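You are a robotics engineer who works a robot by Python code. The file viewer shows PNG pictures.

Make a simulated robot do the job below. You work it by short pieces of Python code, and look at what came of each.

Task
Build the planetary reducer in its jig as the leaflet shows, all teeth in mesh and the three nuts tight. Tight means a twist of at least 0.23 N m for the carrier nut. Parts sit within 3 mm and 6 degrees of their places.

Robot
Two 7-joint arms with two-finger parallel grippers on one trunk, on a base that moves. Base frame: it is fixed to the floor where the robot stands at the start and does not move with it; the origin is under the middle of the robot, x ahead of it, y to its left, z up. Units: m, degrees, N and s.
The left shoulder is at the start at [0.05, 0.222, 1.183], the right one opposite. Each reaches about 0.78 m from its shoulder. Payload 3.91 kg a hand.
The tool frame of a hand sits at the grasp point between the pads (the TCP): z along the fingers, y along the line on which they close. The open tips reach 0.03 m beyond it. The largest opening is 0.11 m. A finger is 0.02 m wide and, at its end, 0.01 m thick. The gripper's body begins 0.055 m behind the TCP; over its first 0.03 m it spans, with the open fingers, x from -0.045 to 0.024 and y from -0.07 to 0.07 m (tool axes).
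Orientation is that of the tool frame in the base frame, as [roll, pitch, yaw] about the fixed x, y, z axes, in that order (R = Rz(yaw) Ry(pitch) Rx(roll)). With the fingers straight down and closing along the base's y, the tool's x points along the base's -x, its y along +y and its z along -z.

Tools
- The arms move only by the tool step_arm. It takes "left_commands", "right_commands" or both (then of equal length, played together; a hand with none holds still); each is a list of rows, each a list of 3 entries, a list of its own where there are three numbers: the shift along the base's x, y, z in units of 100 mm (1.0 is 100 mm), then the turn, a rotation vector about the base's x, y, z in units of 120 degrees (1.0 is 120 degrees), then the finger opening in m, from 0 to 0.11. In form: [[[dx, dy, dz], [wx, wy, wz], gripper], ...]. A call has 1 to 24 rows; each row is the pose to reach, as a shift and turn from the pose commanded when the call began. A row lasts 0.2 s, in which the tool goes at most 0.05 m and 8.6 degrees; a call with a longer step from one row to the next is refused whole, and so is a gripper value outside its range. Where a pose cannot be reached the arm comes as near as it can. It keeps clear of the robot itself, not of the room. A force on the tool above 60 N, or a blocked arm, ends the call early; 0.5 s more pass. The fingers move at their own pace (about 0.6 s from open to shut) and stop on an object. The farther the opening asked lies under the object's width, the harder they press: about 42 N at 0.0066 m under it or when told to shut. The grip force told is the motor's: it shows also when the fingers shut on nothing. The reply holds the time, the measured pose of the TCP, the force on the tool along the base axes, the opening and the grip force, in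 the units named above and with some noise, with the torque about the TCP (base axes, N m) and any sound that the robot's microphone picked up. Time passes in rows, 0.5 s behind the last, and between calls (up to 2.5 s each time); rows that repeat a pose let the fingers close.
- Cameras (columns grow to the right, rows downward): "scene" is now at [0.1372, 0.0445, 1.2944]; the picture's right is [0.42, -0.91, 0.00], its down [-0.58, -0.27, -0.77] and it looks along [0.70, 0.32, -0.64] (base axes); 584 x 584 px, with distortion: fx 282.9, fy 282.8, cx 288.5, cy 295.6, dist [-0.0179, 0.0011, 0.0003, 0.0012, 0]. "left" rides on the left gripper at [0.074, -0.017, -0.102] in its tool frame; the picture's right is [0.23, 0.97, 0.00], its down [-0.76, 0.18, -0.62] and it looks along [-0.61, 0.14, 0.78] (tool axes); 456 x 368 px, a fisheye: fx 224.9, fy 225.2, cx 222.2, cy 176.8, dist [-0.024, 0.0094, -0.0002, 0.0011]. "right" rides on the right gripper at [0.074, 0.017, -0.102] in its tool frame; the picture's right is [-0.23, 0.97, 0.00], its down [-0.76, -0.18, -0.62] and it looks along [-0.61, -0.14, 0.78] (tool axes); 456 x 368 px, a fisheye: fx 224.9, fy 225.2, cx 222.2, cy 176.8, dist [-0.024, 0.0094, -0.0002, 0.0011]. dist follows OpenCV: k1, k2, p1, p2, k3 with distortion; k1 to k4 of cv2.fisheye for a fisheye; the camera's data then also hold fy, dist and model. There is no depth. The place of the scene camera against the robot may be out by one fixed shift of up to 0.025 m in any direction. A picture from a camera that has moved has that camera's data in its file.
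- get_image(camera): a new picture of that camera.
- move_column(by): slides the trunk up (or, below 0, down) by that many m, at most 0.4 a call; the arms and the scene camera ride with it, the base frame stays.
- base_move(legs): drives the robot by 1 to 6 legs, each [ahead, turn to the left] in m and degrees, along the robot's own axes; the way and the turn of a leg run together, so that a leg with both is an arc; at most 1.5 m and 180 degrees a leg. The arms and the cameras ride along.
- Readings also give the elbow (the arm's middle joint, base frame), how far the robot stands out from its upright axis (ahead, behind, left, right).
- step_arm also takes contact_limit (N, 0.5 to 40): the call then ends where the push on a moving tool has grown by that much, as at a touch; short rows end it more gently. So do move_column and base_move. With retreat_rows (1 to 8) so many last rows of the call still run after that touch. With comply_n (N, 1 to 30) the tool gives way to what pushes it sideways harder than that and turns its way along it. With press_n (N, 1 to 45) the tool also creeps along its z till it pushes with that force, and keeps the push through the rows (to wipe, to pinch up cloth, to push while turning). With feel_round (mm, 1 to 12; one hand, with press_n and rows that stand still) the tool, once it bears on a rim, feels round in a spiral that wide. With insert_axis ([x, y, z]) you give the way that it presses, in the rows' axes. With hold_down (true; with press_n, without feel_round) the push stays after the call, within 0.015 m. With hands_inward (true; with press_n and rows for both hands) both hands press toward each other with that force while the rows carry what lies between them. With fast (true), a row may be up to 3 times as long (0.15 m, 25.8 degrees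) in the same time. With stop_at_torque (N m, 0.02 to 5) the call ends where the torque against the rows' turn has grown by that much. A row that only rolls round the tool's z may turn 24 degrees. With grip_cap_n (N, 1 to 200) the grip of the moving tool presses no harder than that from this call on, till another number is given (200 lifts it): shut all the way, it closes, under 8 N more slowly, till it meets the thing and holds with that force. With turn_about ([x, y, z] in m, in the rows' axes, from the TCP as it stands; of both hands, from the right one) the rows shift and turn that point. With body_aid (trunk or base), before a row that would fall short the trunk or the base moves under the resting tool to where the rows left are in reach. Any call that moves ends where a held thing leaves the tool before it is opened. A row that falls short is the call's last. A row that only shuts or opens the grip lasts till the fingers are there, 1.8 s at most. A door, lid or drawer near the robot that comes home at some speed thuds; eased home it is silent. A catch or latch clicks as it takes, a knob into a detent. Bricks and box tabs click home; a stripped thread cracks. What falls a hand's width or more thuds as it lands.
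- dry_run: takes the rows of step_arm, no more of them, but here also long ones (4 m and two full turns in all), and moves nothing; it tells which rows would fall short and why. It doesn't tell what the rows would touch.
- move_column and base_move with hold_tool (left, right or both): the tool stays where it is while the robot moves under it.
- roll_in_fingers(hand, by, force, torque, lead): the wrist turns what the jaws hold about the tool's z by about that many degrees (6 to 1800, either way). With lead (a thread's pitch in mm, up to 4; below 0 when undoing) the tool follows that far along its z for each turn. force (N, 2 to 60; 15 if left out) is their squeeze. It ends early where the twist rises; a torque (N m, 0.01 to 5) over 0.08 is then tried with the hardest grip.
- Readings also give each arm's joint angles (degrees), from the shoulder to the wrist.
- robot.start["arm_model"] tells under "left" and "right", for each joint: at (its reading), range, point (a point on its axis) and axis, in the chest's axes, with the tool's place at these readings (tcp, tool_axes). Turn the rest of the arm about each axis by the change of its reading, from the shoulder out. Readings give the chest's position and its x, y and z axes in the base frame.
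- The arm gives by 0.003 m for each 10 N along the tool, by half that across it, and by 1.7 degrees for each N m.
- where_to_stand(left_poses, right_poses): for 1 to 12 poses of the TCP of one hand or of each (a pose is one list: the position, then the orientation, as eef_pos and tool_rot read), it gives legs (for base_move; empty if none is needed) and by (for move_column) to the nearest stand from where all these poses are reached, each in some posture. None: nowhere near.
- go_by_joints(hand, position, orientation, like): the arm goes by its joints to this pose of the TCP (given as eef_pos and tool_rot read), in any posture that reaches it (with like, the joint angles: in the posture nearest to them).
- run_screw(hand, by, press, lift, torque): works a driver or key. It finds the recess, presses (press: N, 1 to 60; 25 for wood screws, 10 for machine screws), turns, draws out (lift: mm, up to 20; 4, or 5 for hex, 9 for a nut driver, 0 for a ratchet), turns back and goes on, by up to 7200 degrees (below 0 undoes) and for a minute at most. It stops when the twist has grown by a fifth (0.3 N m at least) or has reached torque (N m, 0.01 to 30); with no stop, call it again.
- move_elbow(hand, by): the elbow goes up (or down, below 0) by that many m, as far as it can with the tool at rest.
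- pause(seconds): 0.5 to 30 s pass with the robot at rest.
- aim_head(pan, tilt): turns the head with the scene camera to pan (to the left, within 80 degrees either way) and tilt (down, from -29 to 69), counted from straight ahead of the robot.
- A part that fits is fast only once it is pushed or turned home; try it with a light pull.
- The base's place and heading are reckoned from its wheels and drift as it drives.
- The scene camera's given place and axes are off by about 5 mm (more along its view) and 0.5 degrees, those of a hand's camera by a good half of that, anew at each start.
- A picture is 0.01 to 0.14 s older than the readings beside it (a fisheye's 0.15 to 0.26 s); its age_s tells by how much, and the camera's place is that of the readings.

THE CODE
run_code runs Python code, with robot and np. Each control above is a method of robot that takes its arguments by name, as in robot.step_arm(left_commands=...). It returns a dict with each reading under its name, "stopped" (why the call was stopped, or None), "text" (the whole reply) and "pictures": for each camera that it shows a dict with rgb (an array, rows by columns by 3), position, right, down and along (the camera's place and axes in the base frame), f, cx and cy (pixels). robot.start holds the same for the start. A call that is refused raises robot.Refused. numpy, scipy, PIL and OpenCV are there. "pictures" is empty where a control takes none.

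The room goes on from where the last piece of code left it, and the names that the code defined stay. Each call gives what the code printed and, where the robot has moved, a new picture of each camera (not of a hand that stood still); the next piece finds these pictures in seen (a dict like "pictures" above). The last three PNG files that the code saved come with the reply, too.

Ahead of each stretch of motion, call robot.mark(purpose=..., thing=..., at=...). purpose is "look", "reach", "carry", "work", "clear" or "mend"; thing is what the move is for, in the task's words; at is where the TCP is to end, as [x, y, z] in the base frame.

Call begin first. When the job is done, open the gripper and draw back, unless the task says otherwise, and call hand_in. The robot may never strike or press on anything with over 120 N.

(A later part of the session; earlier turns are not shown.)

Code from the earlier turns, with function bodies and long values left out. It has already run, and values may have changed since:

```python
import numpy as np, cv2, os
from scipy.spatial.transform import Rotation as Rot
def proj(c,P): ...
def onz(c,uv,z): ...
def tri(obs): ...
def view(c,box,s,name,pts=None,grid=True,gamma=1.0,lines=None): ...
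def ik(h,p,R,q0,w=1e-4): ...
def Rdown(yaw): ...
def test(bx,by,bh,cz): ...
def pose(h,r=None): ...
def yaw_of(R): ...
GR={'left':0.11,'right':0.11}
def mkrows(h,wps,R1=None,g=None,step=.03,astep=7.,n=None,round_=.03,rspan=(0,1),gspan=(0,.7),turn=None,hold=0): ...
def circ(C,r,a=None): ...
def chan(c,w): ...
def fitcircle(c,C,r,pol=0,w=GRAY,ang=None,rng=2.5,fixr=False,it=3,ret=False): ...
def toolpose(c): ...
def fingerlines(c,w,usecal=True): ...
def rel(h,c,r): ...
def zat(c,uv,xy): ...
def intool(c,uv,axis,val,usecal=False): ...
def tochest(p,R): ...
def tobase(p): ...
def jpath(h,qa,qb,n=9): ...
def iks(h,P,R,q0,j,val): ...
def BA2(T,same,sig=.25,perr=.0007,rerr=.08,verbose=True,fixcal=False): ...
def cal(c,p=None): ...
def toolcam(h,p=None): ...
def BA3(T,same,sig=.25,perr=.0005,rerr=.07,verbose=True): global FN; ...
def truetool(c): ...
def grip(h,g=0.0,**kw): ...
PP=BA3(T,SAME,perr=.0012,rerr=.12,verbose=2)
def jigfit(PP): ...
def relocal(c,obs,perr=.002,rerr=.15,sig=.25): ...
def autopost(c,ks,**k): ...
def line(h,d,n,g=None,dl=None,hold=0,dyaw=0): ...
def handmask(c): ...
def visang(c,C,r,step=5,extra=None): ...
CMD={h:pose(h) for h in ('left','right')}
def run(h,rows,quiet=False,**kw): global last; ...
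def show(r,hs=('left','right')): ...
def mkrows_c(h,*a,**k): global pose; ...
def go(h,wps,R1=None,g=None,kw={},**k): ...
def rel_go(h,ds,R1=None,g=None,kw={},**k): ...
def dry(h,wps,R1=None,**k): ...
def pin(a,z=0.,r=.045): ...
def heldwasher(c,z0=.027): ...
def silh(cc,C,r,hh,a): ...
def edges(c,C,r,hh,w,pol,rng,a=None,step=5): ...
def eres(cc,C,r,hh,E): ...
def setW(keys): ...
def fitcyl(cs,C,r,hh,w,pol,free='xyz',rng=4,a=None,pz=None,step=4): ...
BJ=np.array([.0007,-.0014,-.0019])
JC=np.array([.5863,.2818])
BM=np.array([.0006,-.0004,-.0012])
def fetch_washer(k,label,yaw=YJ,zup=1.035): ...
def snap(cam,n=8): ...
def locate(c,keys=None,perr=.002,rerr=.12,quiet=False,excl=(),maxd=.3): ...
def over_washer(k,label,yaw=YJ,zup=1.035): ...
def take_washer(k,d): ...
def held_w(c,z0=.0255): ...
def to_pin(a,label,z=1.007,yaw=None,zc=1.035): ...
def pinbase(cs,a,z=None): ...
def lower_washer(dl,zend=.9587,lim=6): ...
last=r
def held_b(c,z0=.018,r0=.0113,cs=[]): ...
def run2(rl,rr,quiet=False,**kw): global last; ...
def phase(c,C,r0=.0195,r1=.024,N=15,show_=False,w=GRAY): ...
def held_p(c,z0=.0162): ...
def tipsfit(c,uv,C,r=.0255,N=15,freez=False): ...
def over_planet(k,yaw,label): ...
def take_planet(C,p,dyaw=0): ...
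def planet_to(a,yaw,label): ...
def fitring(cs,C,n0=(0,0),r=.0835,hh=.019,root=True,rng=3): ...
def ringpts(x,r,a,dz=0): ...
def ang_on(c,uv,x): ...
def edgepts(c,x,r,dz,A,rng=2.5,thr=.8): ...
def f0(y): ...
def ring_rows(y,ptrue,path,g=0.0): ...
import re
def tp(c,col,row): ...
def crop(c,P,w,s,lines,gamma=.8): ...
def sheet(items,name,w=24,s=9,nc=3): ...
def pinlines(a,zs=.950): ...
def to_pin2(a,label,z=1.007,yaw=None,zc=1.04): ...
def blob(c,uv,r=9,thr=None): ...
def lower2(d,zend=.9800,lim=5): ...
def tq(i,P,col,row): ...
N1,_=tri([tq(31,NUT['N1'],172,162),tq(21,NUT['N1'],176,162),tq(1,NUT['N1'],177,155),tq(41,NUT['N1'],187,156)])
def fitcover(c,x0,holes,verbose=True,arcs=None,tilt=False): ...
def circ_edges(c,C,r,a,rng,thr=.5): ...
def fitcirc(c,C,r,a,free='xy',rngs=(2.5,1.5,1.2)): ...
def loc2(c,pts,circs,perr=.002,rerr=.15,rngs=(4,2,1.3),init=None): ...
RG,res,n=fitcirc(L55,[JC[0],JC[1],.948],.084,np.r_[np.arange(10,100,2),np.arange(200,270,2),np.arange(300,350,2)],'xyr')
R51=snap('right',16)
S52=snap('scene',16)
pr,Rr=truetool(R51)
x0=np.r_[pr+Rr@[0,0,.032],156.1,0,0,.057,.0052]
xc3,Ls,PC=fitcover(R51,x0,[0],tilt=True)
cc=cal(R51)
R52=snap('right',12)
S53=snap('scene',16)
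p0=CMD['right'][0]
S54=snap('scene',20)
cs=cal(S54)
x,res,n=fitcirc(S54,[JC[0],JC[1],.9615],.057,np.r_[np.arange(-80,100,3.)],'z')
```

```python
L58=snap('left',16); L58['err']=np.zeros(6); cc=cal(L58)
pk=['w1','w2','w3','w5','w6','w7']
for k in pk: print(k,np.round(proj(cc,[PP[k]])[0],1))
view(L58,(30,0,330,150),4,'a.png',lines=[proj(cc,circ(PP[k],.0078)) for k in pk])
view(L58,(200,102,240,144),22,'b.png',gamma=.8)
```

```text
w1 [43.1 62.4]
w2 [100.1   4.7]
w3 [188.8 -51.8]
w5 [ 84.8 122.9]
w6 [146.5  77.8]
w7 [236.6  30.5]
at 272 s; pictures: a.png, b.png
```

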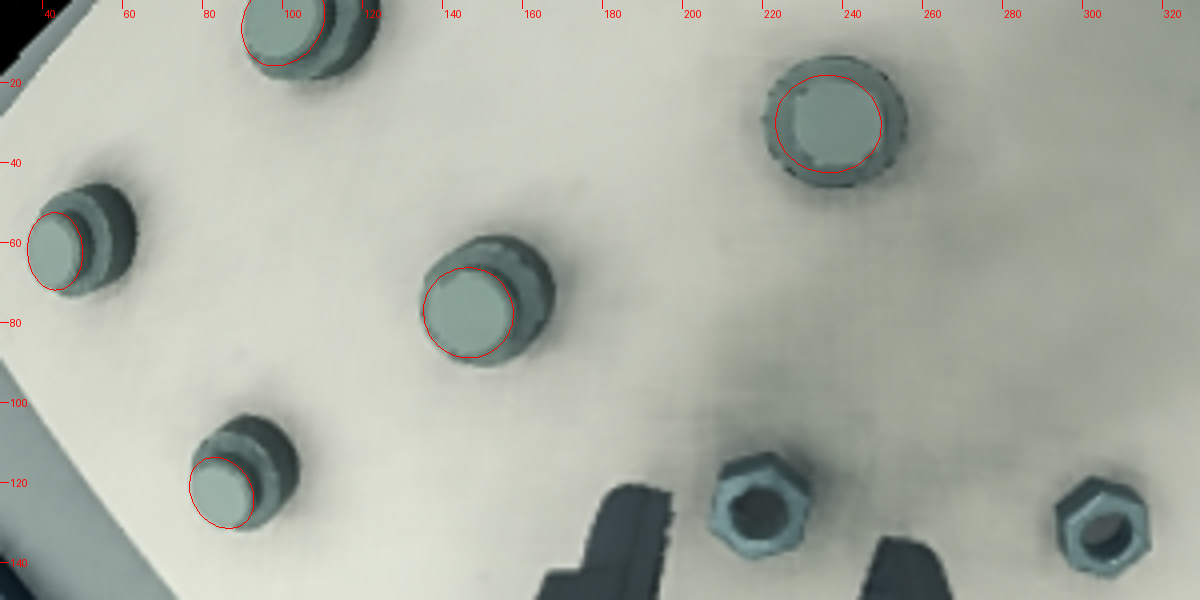

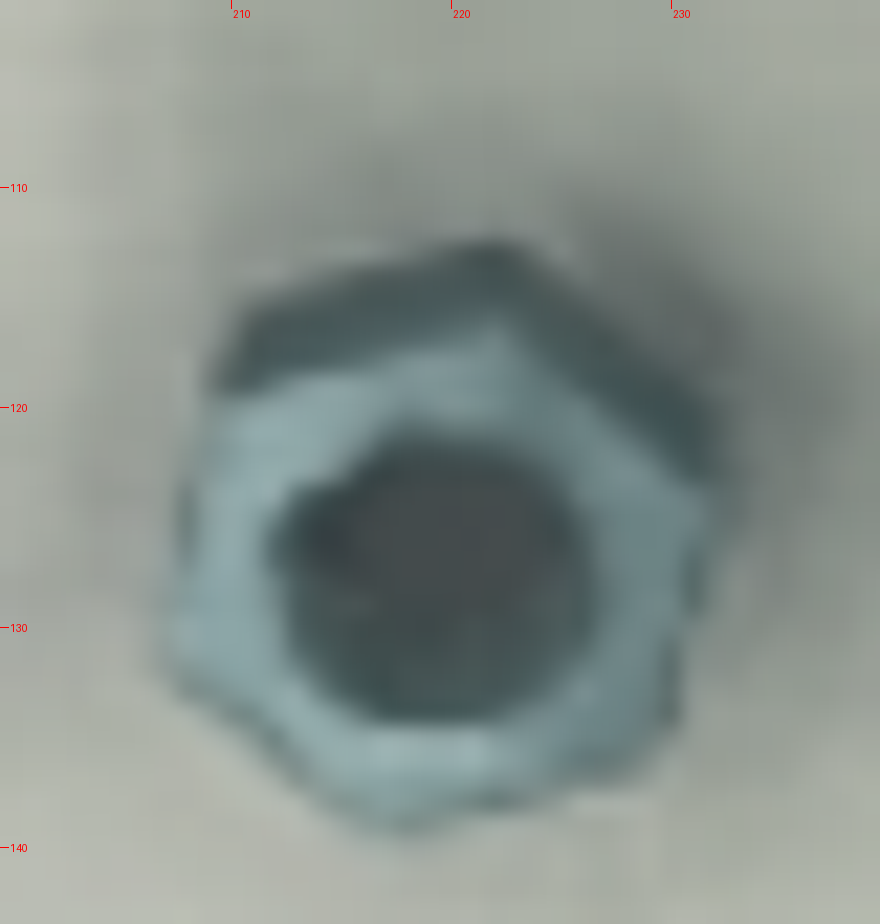

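```python
def hexpts(C,ang,af,dz=0): return circ(np.array(C)+[0,0,dz],af/2/np.cos(np.pi/6),ang+np.arange(0,361,60.))
def pegloc(c,pk):
    loc2(c,[],[(PP[k],.0076,np.arange(0,360,10.)) for k in pk],rngs=(3,1.5,1.2),rerr=.12)
    p,R=truetool(c); print(' true tool',p,np.round(Rot.from_matrix(R).as_euler('xyz',degrees=True),2),'read',pose('left')[0]); return p,R
p,R=pegloc(L58,['w1','w5','w6','w7']); cc=cal(L58)
x,res,n=fitcirc(L58,N1,.0052,np.arange(0,360,10.),'xyr'); print(x,res,n)
V=onz(cc,[(222.3,116),(231.8,124.3),(229.8,134.8),(217.5,139.3),(206.8,131.3),(209.3,119.6)],N1[2]); m=V.mean(0); print(m,np.linalg.norm(V-m,axis=1)*2*np.cos(np.pi/6)*1000,np.degrees(np.arctan2(V[:,1]-m[1],V[:,0]-m[0]))%60)
view(L58,(200,102,240,144),22,'b.png',gamma=.8,lines=[proj(cc,hexpts(x[:3],27,.0165)),proj(cc,hexpts(x[:3],27,.0165,-.008)),proj(cc,circ(x[:3],x[3]))])
print(pose('left'),CMD['left'])
```

```text
loc2 [-0.2  0.  -0.8] [-0.02  0.01 -0.07] pts [] edges [31, 31, 27, 17] 0.32
 true tool [0.5506 0.5641 0.9408] [-179.77   -0.17  147.06] read [0.5507 0.5641 0.9416]
[0.5503 0.563  0.8923 0.0055] 0.11 36
[0.5501 0.5634 0.8923] [16.4253 15.9436 16.508  17.0725 16.9942 16.8988] [28.1457 27.4802 31.9446 30.694  27.4424 28.2454]
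(array([0.5507, 0.5641, 0.9416]), array([[-0.8387,  0.5446, -0.0048],
       [ 0.5446,  0.8387, -0.001 ],
       [ 0.0035, -0.0035, -1.    ]])) (array([0.55  , 0.5625, 0.942 ]), array([[-0.8387,  0.5446,  0.    ],
       [ 0.5446,  0.8387,  0.    ],
       [ 0.    ,  0.    , -1.    ]]))
at 272 s; pictures: b.png
```

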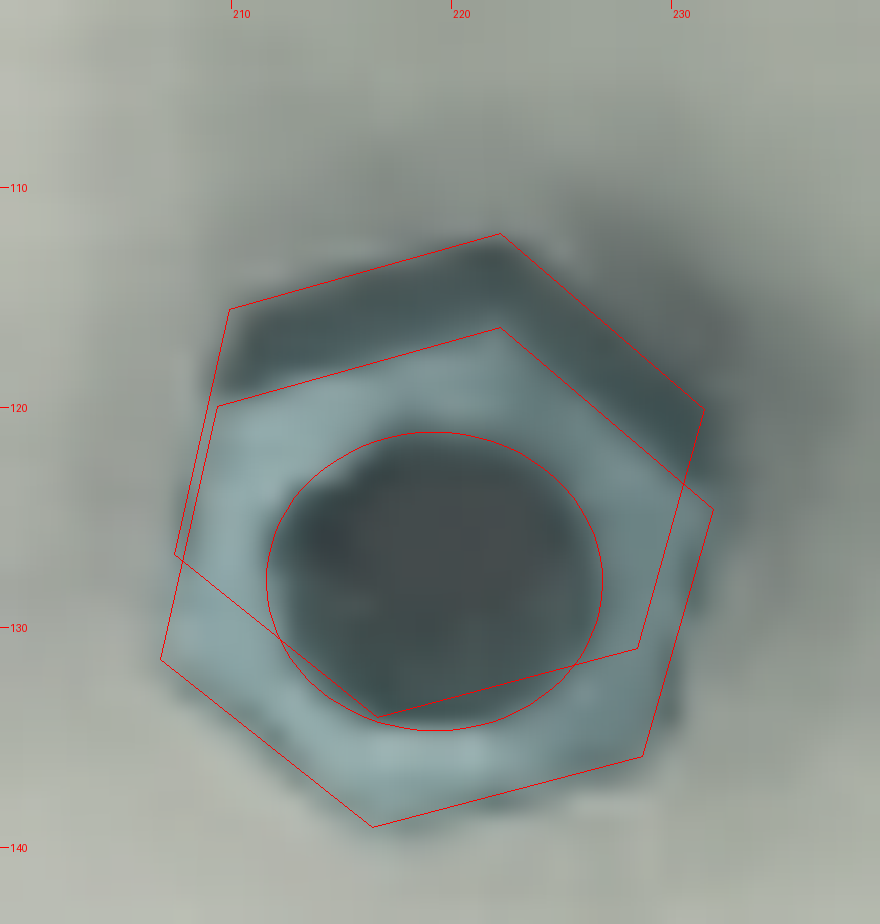

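```python
def take_nut(C,p,dyaw,label):
    d=np.array(C)+[0,0,.0236]-p; print('to go',d*1000); assert np.hypot(*d[:2])<.005 and -.03<d[2]<-.018
    robot.mark(purpose="reach",thing=label,at=[C[0],C[1],C[2]+.0236])
    run('left',line('left',[0,0,d[2]],4,dl=[d[0],d[1],0],dyaw=dyaw))
    r=grip('left',0.0); assert .012<r['left_width']<.019
def nut_to(a,label,yaw,z=1.0095):
    t=pin(a,z)-BJ; p0=CMD['left'][0]
    robot.mark(purpose="carry",thing=label,at=[t[0],t[1],1.002])
    go('left',[[p0[0],p0[1],1.035],[t[0],t[1],1.048],t],Rdown(yaw),step=.034,round_=.025,rspan=(.15,.9),hold=1)
p0=CMD['left'][0]; t=pin(270,1.01)
for yaw in (6,30,60):
    print(yaw,dry('left',[[p0[0],p0[1],1.035],[t[0],t[1],1.048],t],Rdown(yaw),step=.034,round_=.025,rspan=(.15,.9)))
print(BJ,BM)
```

```text
6 every row is in reach
30 every row is in reach
60 every row is in reach
[ 0.0007 -0.0014 -0.0019] [ 0.0006 -0.0004 -0.0012]
at 272 s; pictures: scene
```

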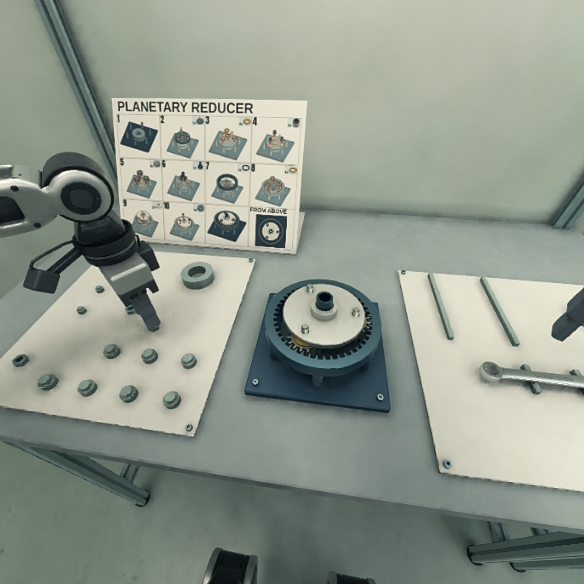

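```python
take_nut([.5502,.5631,.8923],p,2,"first carrier nut")
nut_to(270,"first carrier nut",55)
L59=snap('left',16); L59['err']=np.zeros(6); S55=snap('scene',12)
cc=cal(L59)
view(L59,(100,0,360,220),5,'a.png',gamma=.9,lines=[proj(cc,circ(pin(b,.9715),.004)) for b in(30,150,270)]+[proj(cc,circ([JC[0],JC[1],.9618],.057)),proj(cc,circ(RG[:3],RG[3]))])
view(L59,(195,110,247,165),18,'b.png',gamma=.8)
```

```text
to go [ -0.3882  -0.9993 -24.944 ]
t 273.0 stopped: None
  left [0.5505, 0.5623, 0.9165] [-179.9, -0.2, 149.0] F [-0.1, -0.9, 0.1] T [-0.01, 0.0, 0.02] w 0.0319 g 0.1 q [73, 61, -84, 110, 79, -84, 12]
   meas-cmd [ 0.9  0.8 -0.6]
t 273.6 stopped: None
  left [0.5506, 0.5623, 0.9165] [-179.9, -0.2, 149.0] F [-0.2, 0.4, -1.2] T [0.02, -0.02, -0.01] w 0.0158 g 41.9 q [73, 61, -84, 110, 79, -84, 12]
   meas-cmd [ 1.   0.8 -0.6]
t 278.1 stopped: None
  left [0.5907, 0.2398, 1.01] [-179.9, -0.2, -125.2] F [0.8, 0.4, -0.7] T [-0.01, 0.02, -0.02] w 0.0158 g 42.5 q [88, 5, -84, 85, 87, -96, 129]
   meas-cmd [ 0.3  1.3 -1.4]
at 278 s; pictures: scene, left, a.png, b.png
```

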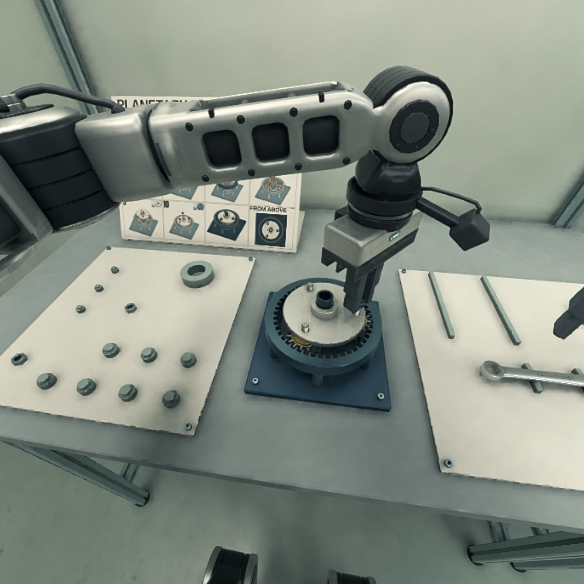

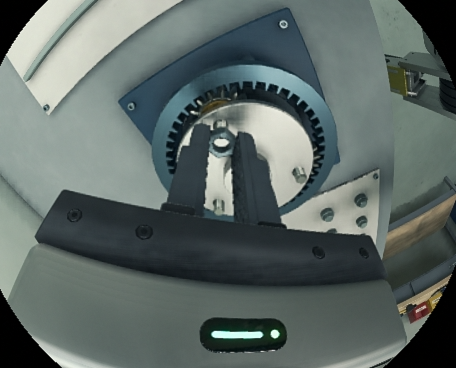

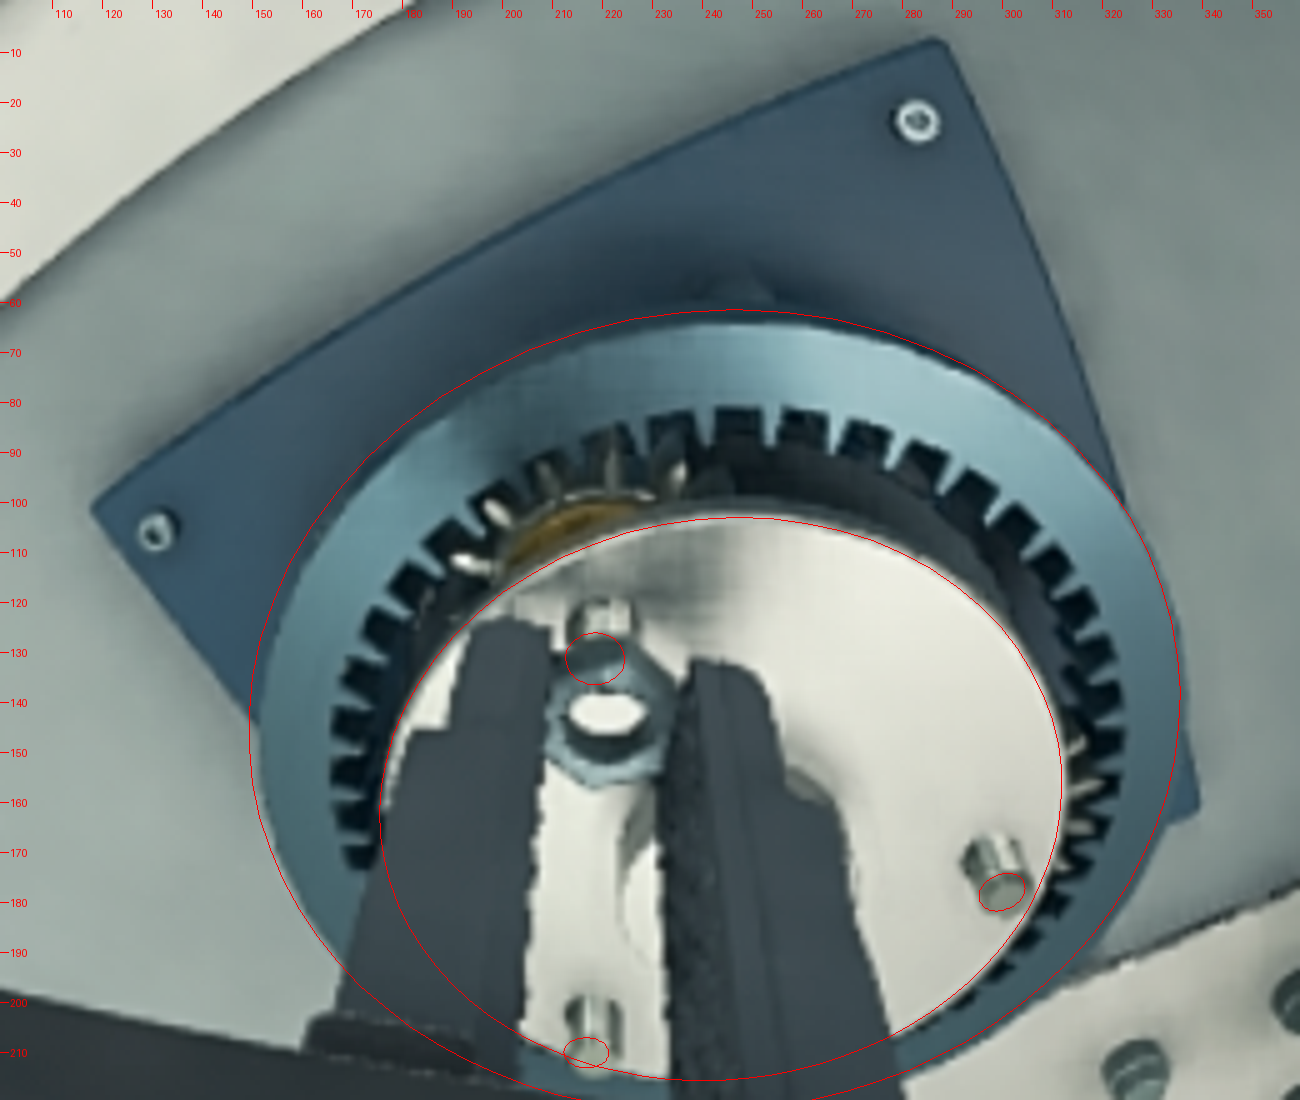

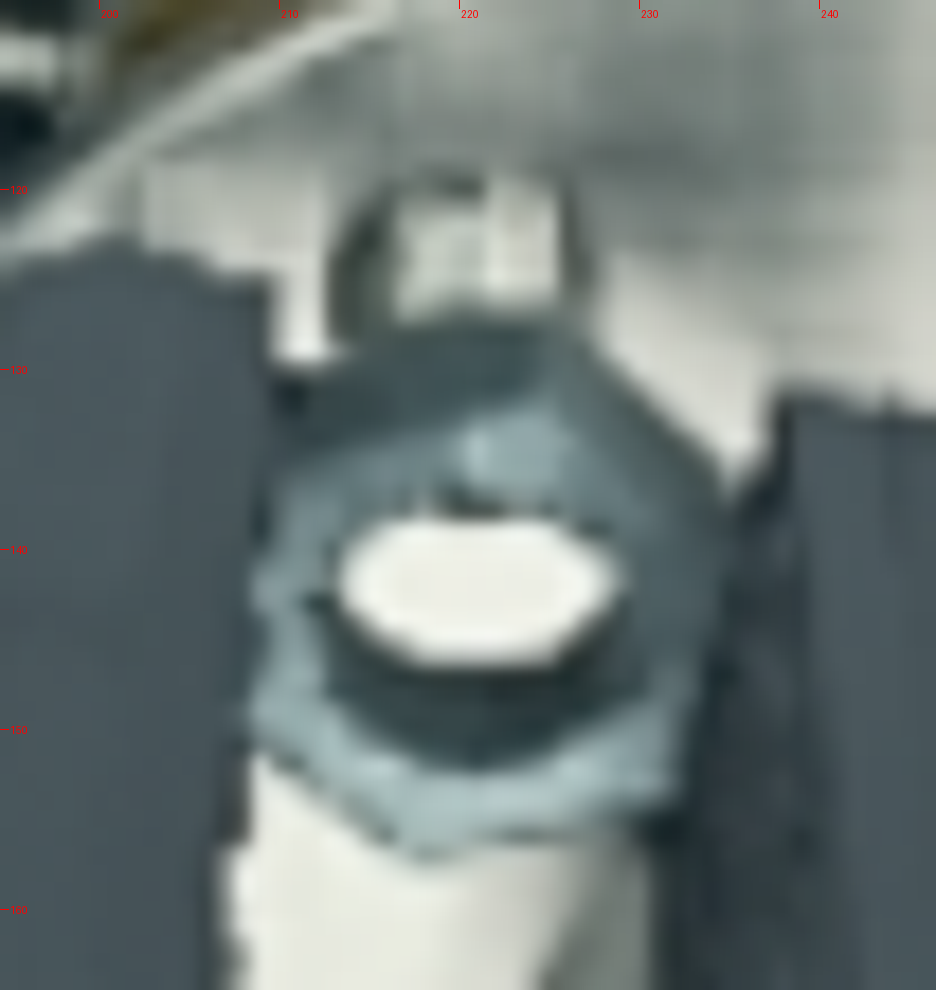

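```python
PP['JFR']=PP['JFL']+PP['JNR']-PP['JNL']
loc2(L59,[(PP['JNR'],(283,23.6)),(PP['JFR'],(130.8,106)),(pin(150,.9715),(299.8,178.5)),(pin(30,.9715),(217.5,211.3))],[(RG[:3],RG[3],np.r_[np.arange(130,360,2)])])
p,R=truetool(L59); print(p,np.round(Rot.from_matrix(R).as_euler('xyz',degrees=True),2)); cc=cal(L59)
def nut_in(c,uv,zt=.0236):
    p,R=truetool(c); P=onz(cal(c),uv,p[2]-zt); m=P.mean(0); print(' nut top',m,'in tool',np.round(R.T@(m-p)*1000,2),'AF',np.round(np.linalg.norm(P-m,axis=1)*2*np.cos(np.pi/6)*1000,1)); return m
m=nut_in(L59,[(225,132),(235,141.5),(231.7,153.8),(218,157.3),(208.2,149.5),(210.3,135.5)])
print('off',(pin(270)-m)[:2]*1000)
yw=yaw_of(R)
view(L59,(195,110,247,165),18,'b.png',gamma=.8,lines=[proj(cc,hexpts(m,yw,.016)),proj(cc,hexpts(m,yw,.016,-.008)),proj(cc,circ(m,.0053)),proj(cc,circ(m-[0,0,.008],.0053)),proj(cc,circ(pin(270,.9618),.005))])
```

```text
loc2 [ 0.3 -2.4 -0.3] [-0.08 -0.14 -0.03] pts [ 1.21  0.39 -0.06  0.9   1.53  1.39  1.11  0.29] edges [111] 0.21
[0.5913 0.2374 1.0098] [-179.79   -0.09 -125.27]
 nut top [0.5908 0.2374 0.9862] in tool [ 0.32  0.52 23.6 ] AF [16.6 15.4 16.1 16.5 15.6 16.8]
off [ 0.3318 -0.3479]
at 278 s; pictures: b.png
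```

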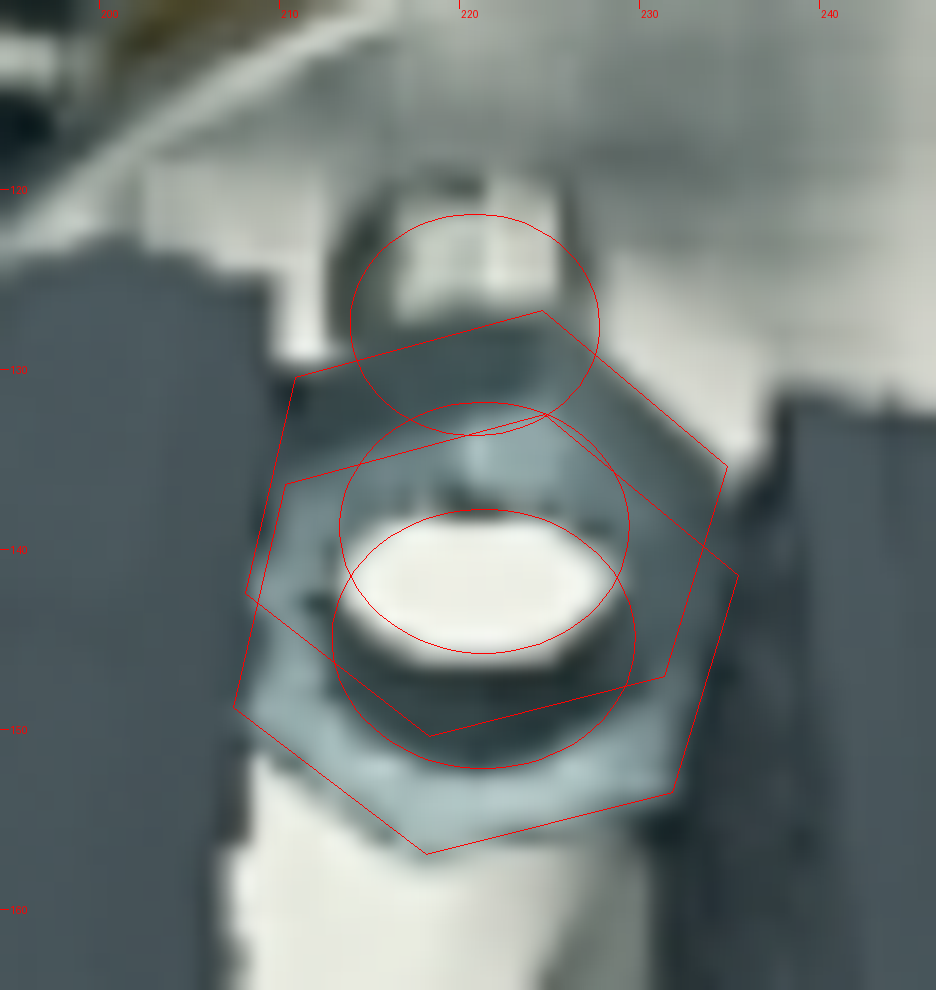

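```python
loc2(L59,[(PP['JNR'],(283,23.6)),(PP['JFR'],(130.8,106)),(pin(150,.9715),(299.8,178.5)),(pin(30,.9715),(217.5,211.3))],[])
p,R=truetool(L59); print(p,np.round(Rot.from_matrix(R).as_euler('xyz',degrees=True),2)); cc=cal(L59)
m=nut_in(L59,[(225,132.5),(235,141.5),(231.7,153.8),(218,157.3),(208.2,149.5),(210.3,135.8)])
print('off',(pin(270)-m)[:2]*1000)
print(fitcirc(L59,RG[:3],RG[3],np.arange(130,360,2),'xy'),fitcirc(L59,[JC[0],JC[1],.9618],.057,np.arange(130,330,2),'xy'))
def studlines(a): return [circ(pin(a,.9618),.005),circ(pin(a,.9715),.004)]
sheet([(L59,pin(a,.966),studlines(a)) for a in(270,150,30)]+[(L59,PP[k],[circ(PP[k],.0045)]) for k in('JNR','JFR')]+[(S55,pin(270,.975),studlines(270)+[hexpts(m,yw,.016),hexpts(m,yw,.016,-.008)])],'a.png',w=16,s=13)
```

```text
loc2 [-0.1 -1.5  1.1] [ 0.02 -0.06 -0.08] pts [ 0.    0.07 -0.49  0.14  0.19  0.11  0.02 -1.  ] edges [] 
[0.5907 0.2382 1.0111] [-179.8    -0.2  -125.17]
 nut top [0.5902 0.2382 0.9875] in tool [ 0.23  0.54 23.6 ] AF [16.2 15.5 16.  16.3 15.5 16.7]
off [ 0.9074 -1.1797]
(array([0.5843, 0.283 , 0.948 , 0.0839]), 0.28, 105) (array([0.5854, 0.2804, 0.9618, 0.057 ]), 0.3, 79)
at 278 s; pictures: a.png
```

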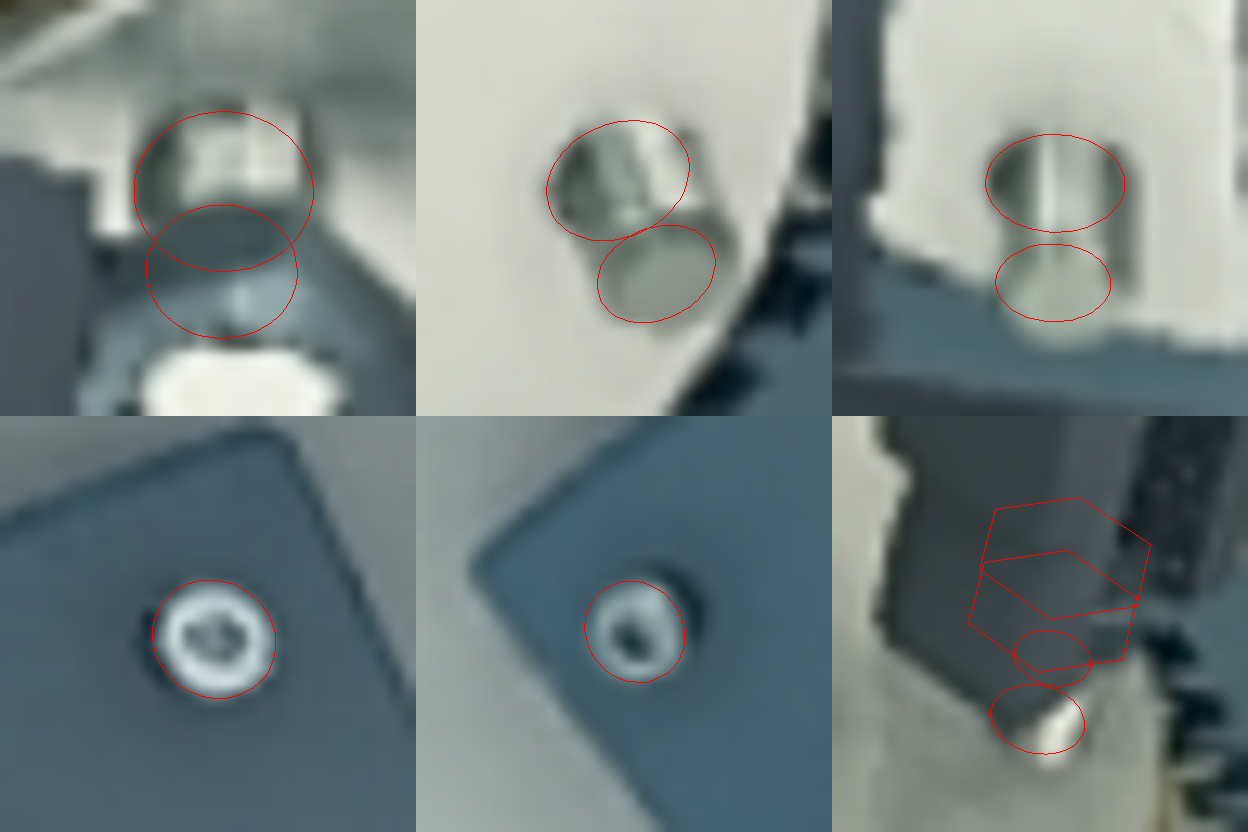

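```python
r=run('left',line('left',[0,0,-.013],8,dl=[.0008,-.0010,0]),contact_limit=4)
L60=snap('left',12); L60['err']=np.zeros(6)
view(L60,(100,0,360,220),5,'a.png',gamma=.9); view(L60,(195,110,247,165),18,'b.png',gamma=.8)
```

```text
t 280.3 stopped: stopped in row 8 (left hand): the force on the tool changed by as much as was asked; the commanded pose now lies on the row's line, as far along as the tool got
  left [0.5916, 0.2391, 1.0007] [-180.0, -0.2, -125.2] F [-0.4, 2.6, 0.5] T [0.06, 0.05, 0.0] w 0.0158 g 41.8 q [86, 5, -84, 85, 86, -95, 129]
   meas-cmd [0. 0. 0.]
at 280 s; pictures: scene, left, a.png, b.png
```

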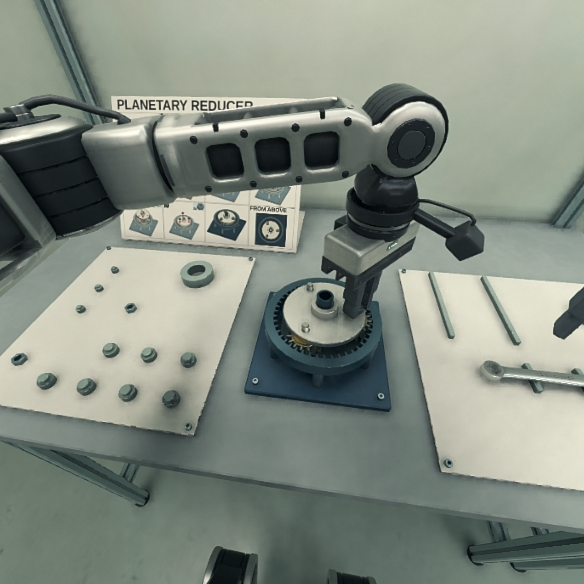

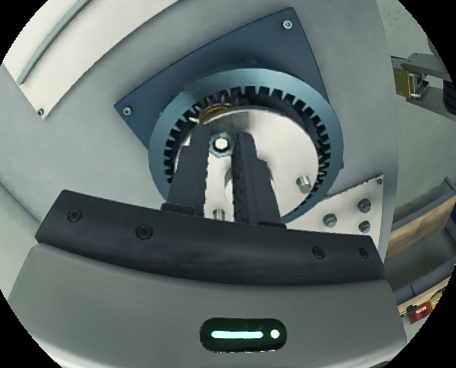

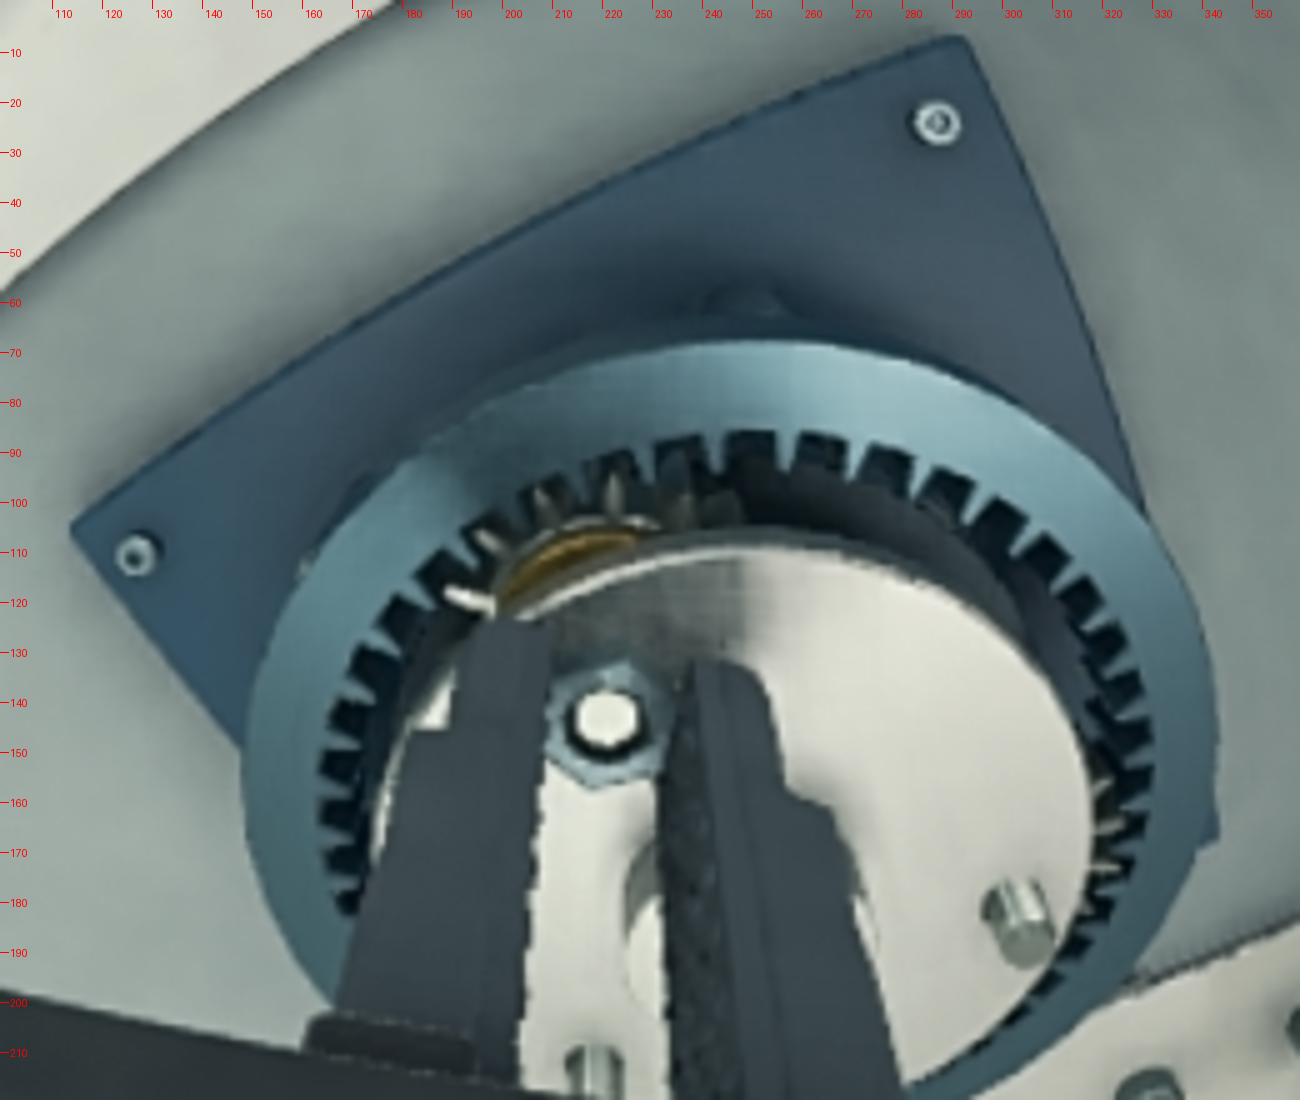

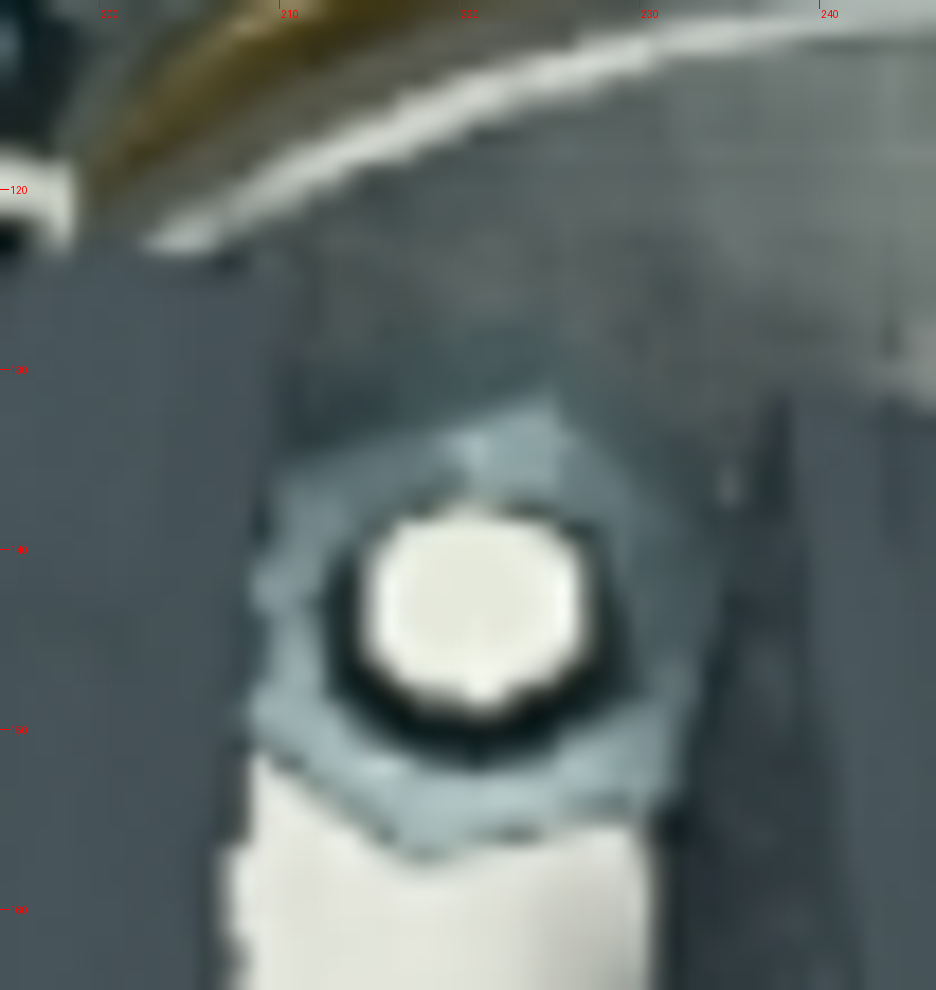

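```python
loc2(L60,[(PP['JNR'],(287,24)),(PP['JFR'],(126.5,111)),(pin(150,.9715),(304.7,188.3)),(pin(270,.9715),(220.9,143))],[])
p,R=truetool(L60); print(p,np.round(Rot.from_matrix(R).as_euler('xyz',degrees=True),2)); cc=cal(L60)
m=nut_in(L60,[(225,132.5),(235,141.5),(231.7,153.8),(218,157.3),(208.2,149.5),(210.3,135.8)])
print('off',(pin(270)-m)[:2]*1000)
print(last['text'])
```

```text
loc2 [-0.1 -1.9 -2. ] [-0.08  0.03  0.07] pts [ 0.01  0.12  0.07  0.09  0.08  0.23 -0.11 -1.05] edges [] 
[0.5915 0.2373 0.9988] [ 179.91   -0.13 -125.24]
 nut top [0.5908 0.2374 0.9752] in tool [ 0.23  0.54 23.6 ] AF [16.2 15.5 16.  16.3 15.5 16.7]
off [ 0.242 -0.374]
clock: 280.3
left_eef_pos: [0.5916, 0.2391, 1.0007]
left_tool_rot: [-180.0, -0.2, -125.2]
left_ft_force: [-0.4, 2.6, 0.5]
left_wrist_torque: [0.06, 0.05, 0.0]
left_width: 0.0158
left_gripper_force: 41.8
left_joint angles: [86.4, 4.7, -84.3, 84.9, 86.1, -94.9, 129.2]
left_elbow: [0.494, 0.5089, 1.1671]
right_eef_pos: [0.531, 0.0211, 1.0694]
right_tool_rot: [179.9, 0.2, 155.9]
right_ft_force: [-0.1, 0.2, -0.3]
right_wrist_torque: [-0.02, 0.04, 0.02]
right_width: 0.0463
right_gripper_force: 0.0
right_joint angles: [95.4, 69.2, -79.3, 126.8, -79.0, 101.2, -91.5]
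right_elbow: [0.3914, -0.2251, 1.1994]
left joints allow a turn about the tool's z of: [300.0, -40.0]
trunk travel left (down, up): [-0.425, 0.058]
robot x, y, heading: [0.172, 0.2491, 5.4]
stands out: [0.476, 0.293, 0.293, 0.557]
chest position: [0.1707, 0.2512, 1.1826]
chest axes: [[0.9955, 0.095, 0.0001], [-0.095, 0.9955, -0.0003], [-0.0002, 0.0003, 1.0]]
head pan, tilt: [8.1, 45.0]
stopped in row 8 (left hand): the force on the tool changed by as much as was asked; the commanded pose now lies on the row's line, as far along as the tool got
at 280 s; pictures: none, as the robot has not moved
```

```python
robot.mark(purpose="work",thing="first carrier nut",at=[.5916,.239,.994])
rows=[[[0,0,0],[0,0,-23*k/120],0.0] for k in range(1,13)]
print(robot.dry_run(left_commands=rows)['text'])
r=run('left',rows,press_n=4,stop_at_torque=.15)
print(r['text'][-400:])
L61=snap('left',12); L61['err']=np.zeros(6)
view(L61,(100,0,360,220),5,'a.png',gamma=.9); view(L61,(195,110,247,165),18,'b.png',gamma=.8)
```

```text
every row is in reach
t 283.5 stopped: None
  left [0.5904, 0.2378, 0.9983] [-179.9, 0.2, -41.2] F [-2.1, 3.0, 4.4] T [-0.01, 0.04, 0.03] w 0.0158 g 41.6 q [86, 4, -84, 85, 86, -95, -147]
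   meas-cmd [0. 0. 0.]
01.2, -91.5]
right_elbow: [0.3914, -0.2251, 1.1994]
left joints allow a turn about the tool's z of: [20.0, -320.0]
trunk travel left (down, up): [-0.425, 0.058]
robot x, y, heading: [0.172, 0.2491, 5.4]
stands out: [0.506, 0.293, 0.293, 0.557]
chest position: [0.1703, 0.252, 1.1837]
chest axes: [[0.9955, 0.095, 0.0006], [-0.095, 0.9955, -0.0005], [-0.0007, 0.0004, 1.0]]
head pan, tilt: [8.1, 45.0]
at 284 s; pictures: scene, left, a.png, b.png
```

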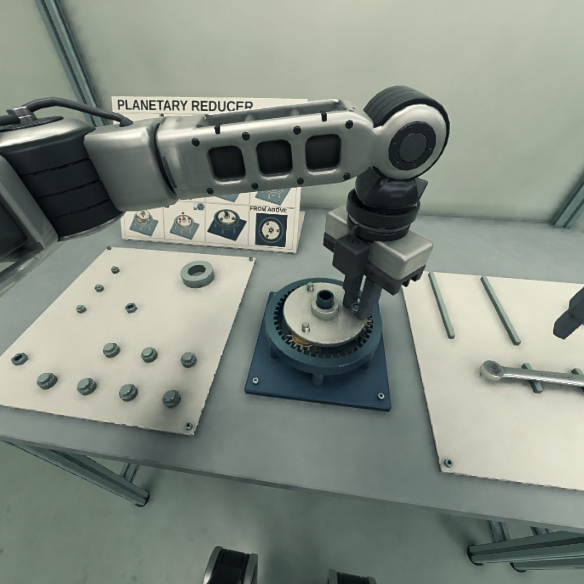

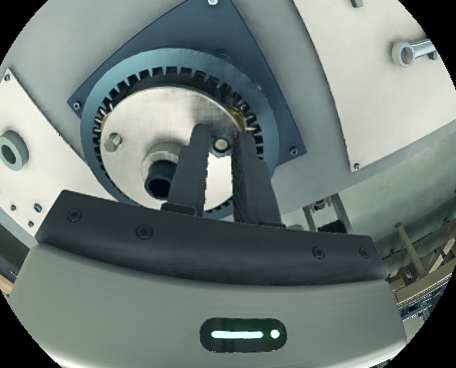

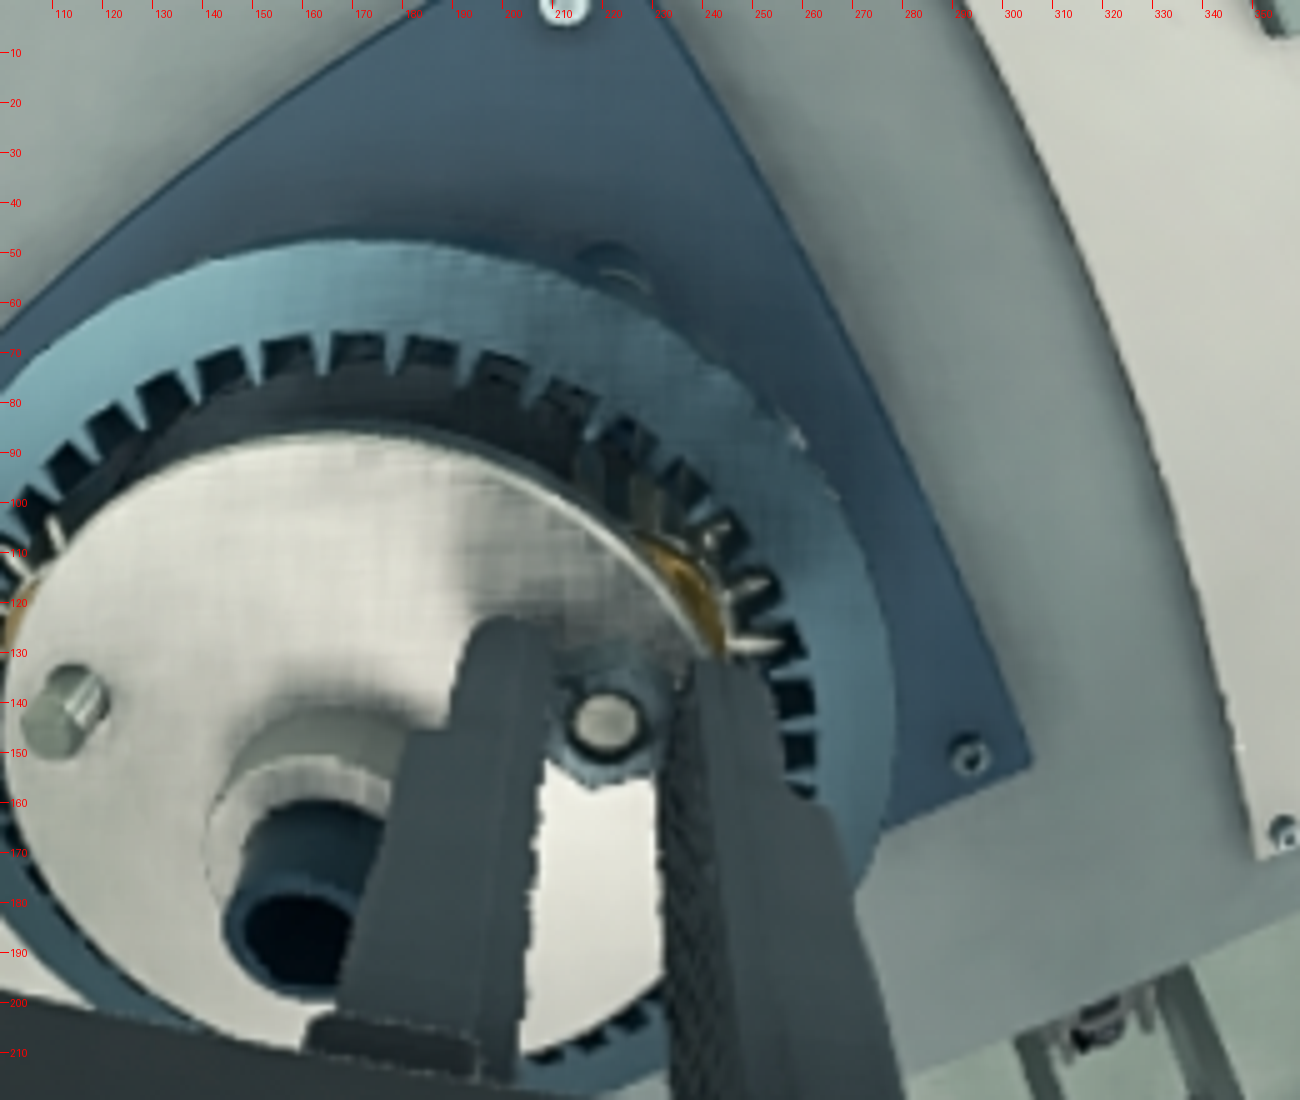

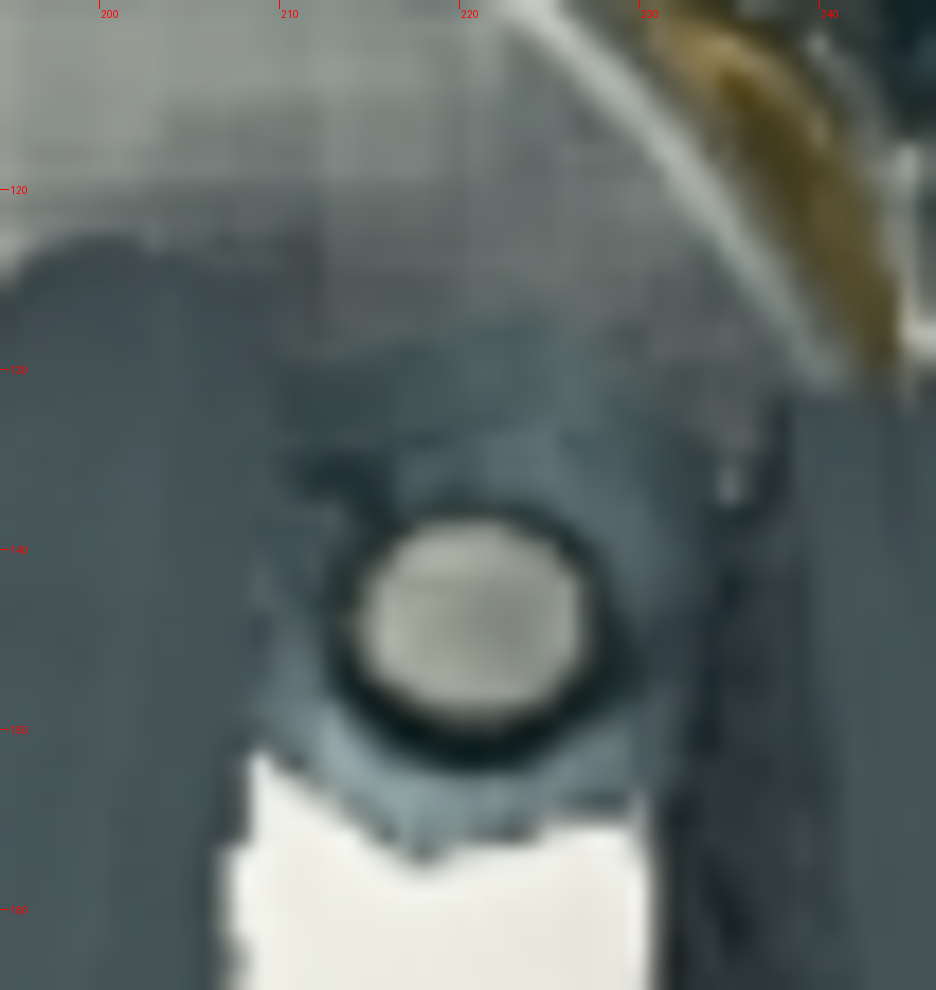

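```python
r=run('left',line('left',[0,0,.0022],1,dl=[-.0003,.0004,0],hold=1))
print(r['text'][-200:])
```

```text
t 284.0 stopped: None
  left [0.5904, 0.2378, 0.9983] [-179.9, 0.2, -41.2] F [-2.9, 2.7, 1.2] T [-0.03, 0.0, 0.03] w 0.0158 g 42.2 q [86, 4, -84, 85, 86, -95, -147]
   meas-cmd [ 0.3 -0.4 -2.2]
stands out: [0.506, 0.293, 0.293, 0.557]
chest position: [0.1706, 0.2519, 1.1836]
chest axes: [[0.9955, 0.0949, 0.0003], [-0.0949, 0.9955, -0.0003], [-0.0003, 0.0003, 1.0]]
head pan, tilt: [8.1, 45.0]
at 284 s; pictures: scene
```

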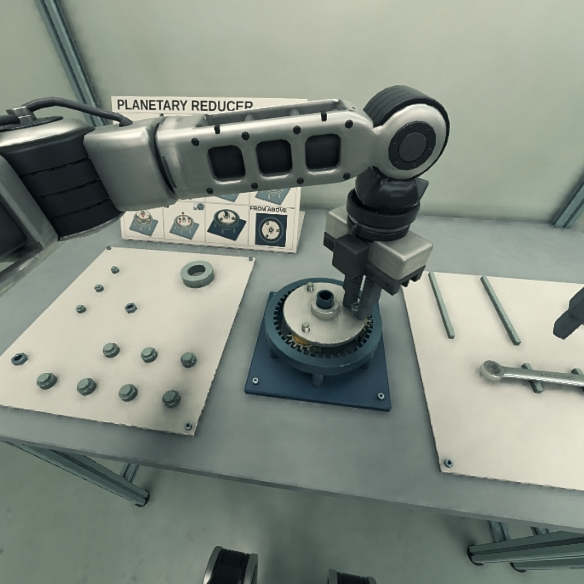

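```python
def roll(by,torque=.32,force=15,lead=1.5):
    global last
    r=robot.roll_in_fingers(hand='left',by=by,force=force,torque=torque,lead=lead); last=r; CMD['left']=pose('left'); GR['left']=round(r['left_width'],4)
    show(r,('left',)); print('\n'.join(l for l in r['text'].split('\n') if not re.match(r'(left_|right_|chest|trunk|robot x|stands|head|clock)',l)))
    c=snap('left',12); c['err']=np.zeros(6)
    view(c,(100,0,360,220),5,'a.png',gamma=.9); view(c,(195,110,247,165),18,'b.png',gamma=.7); return r,c
r,L62=roll(720)
```

```text
t 327.3 stopped: None
  left [0.5904, 0.2371, 0.9968] [179.4, -0.1, -41.5] F [-0.4, -0.3, -0.7] T [0.03, -0.01, 0.0] w 0.0267 g 0.1 q [77, 3, -74, 85, 76, -104, -149]
  > fingers rolled: 720.0
  > strokes: 5
fingers rolled: 720.0
strokes: 5
at 327 s; pictures: scene, left, a.png, b.png
```

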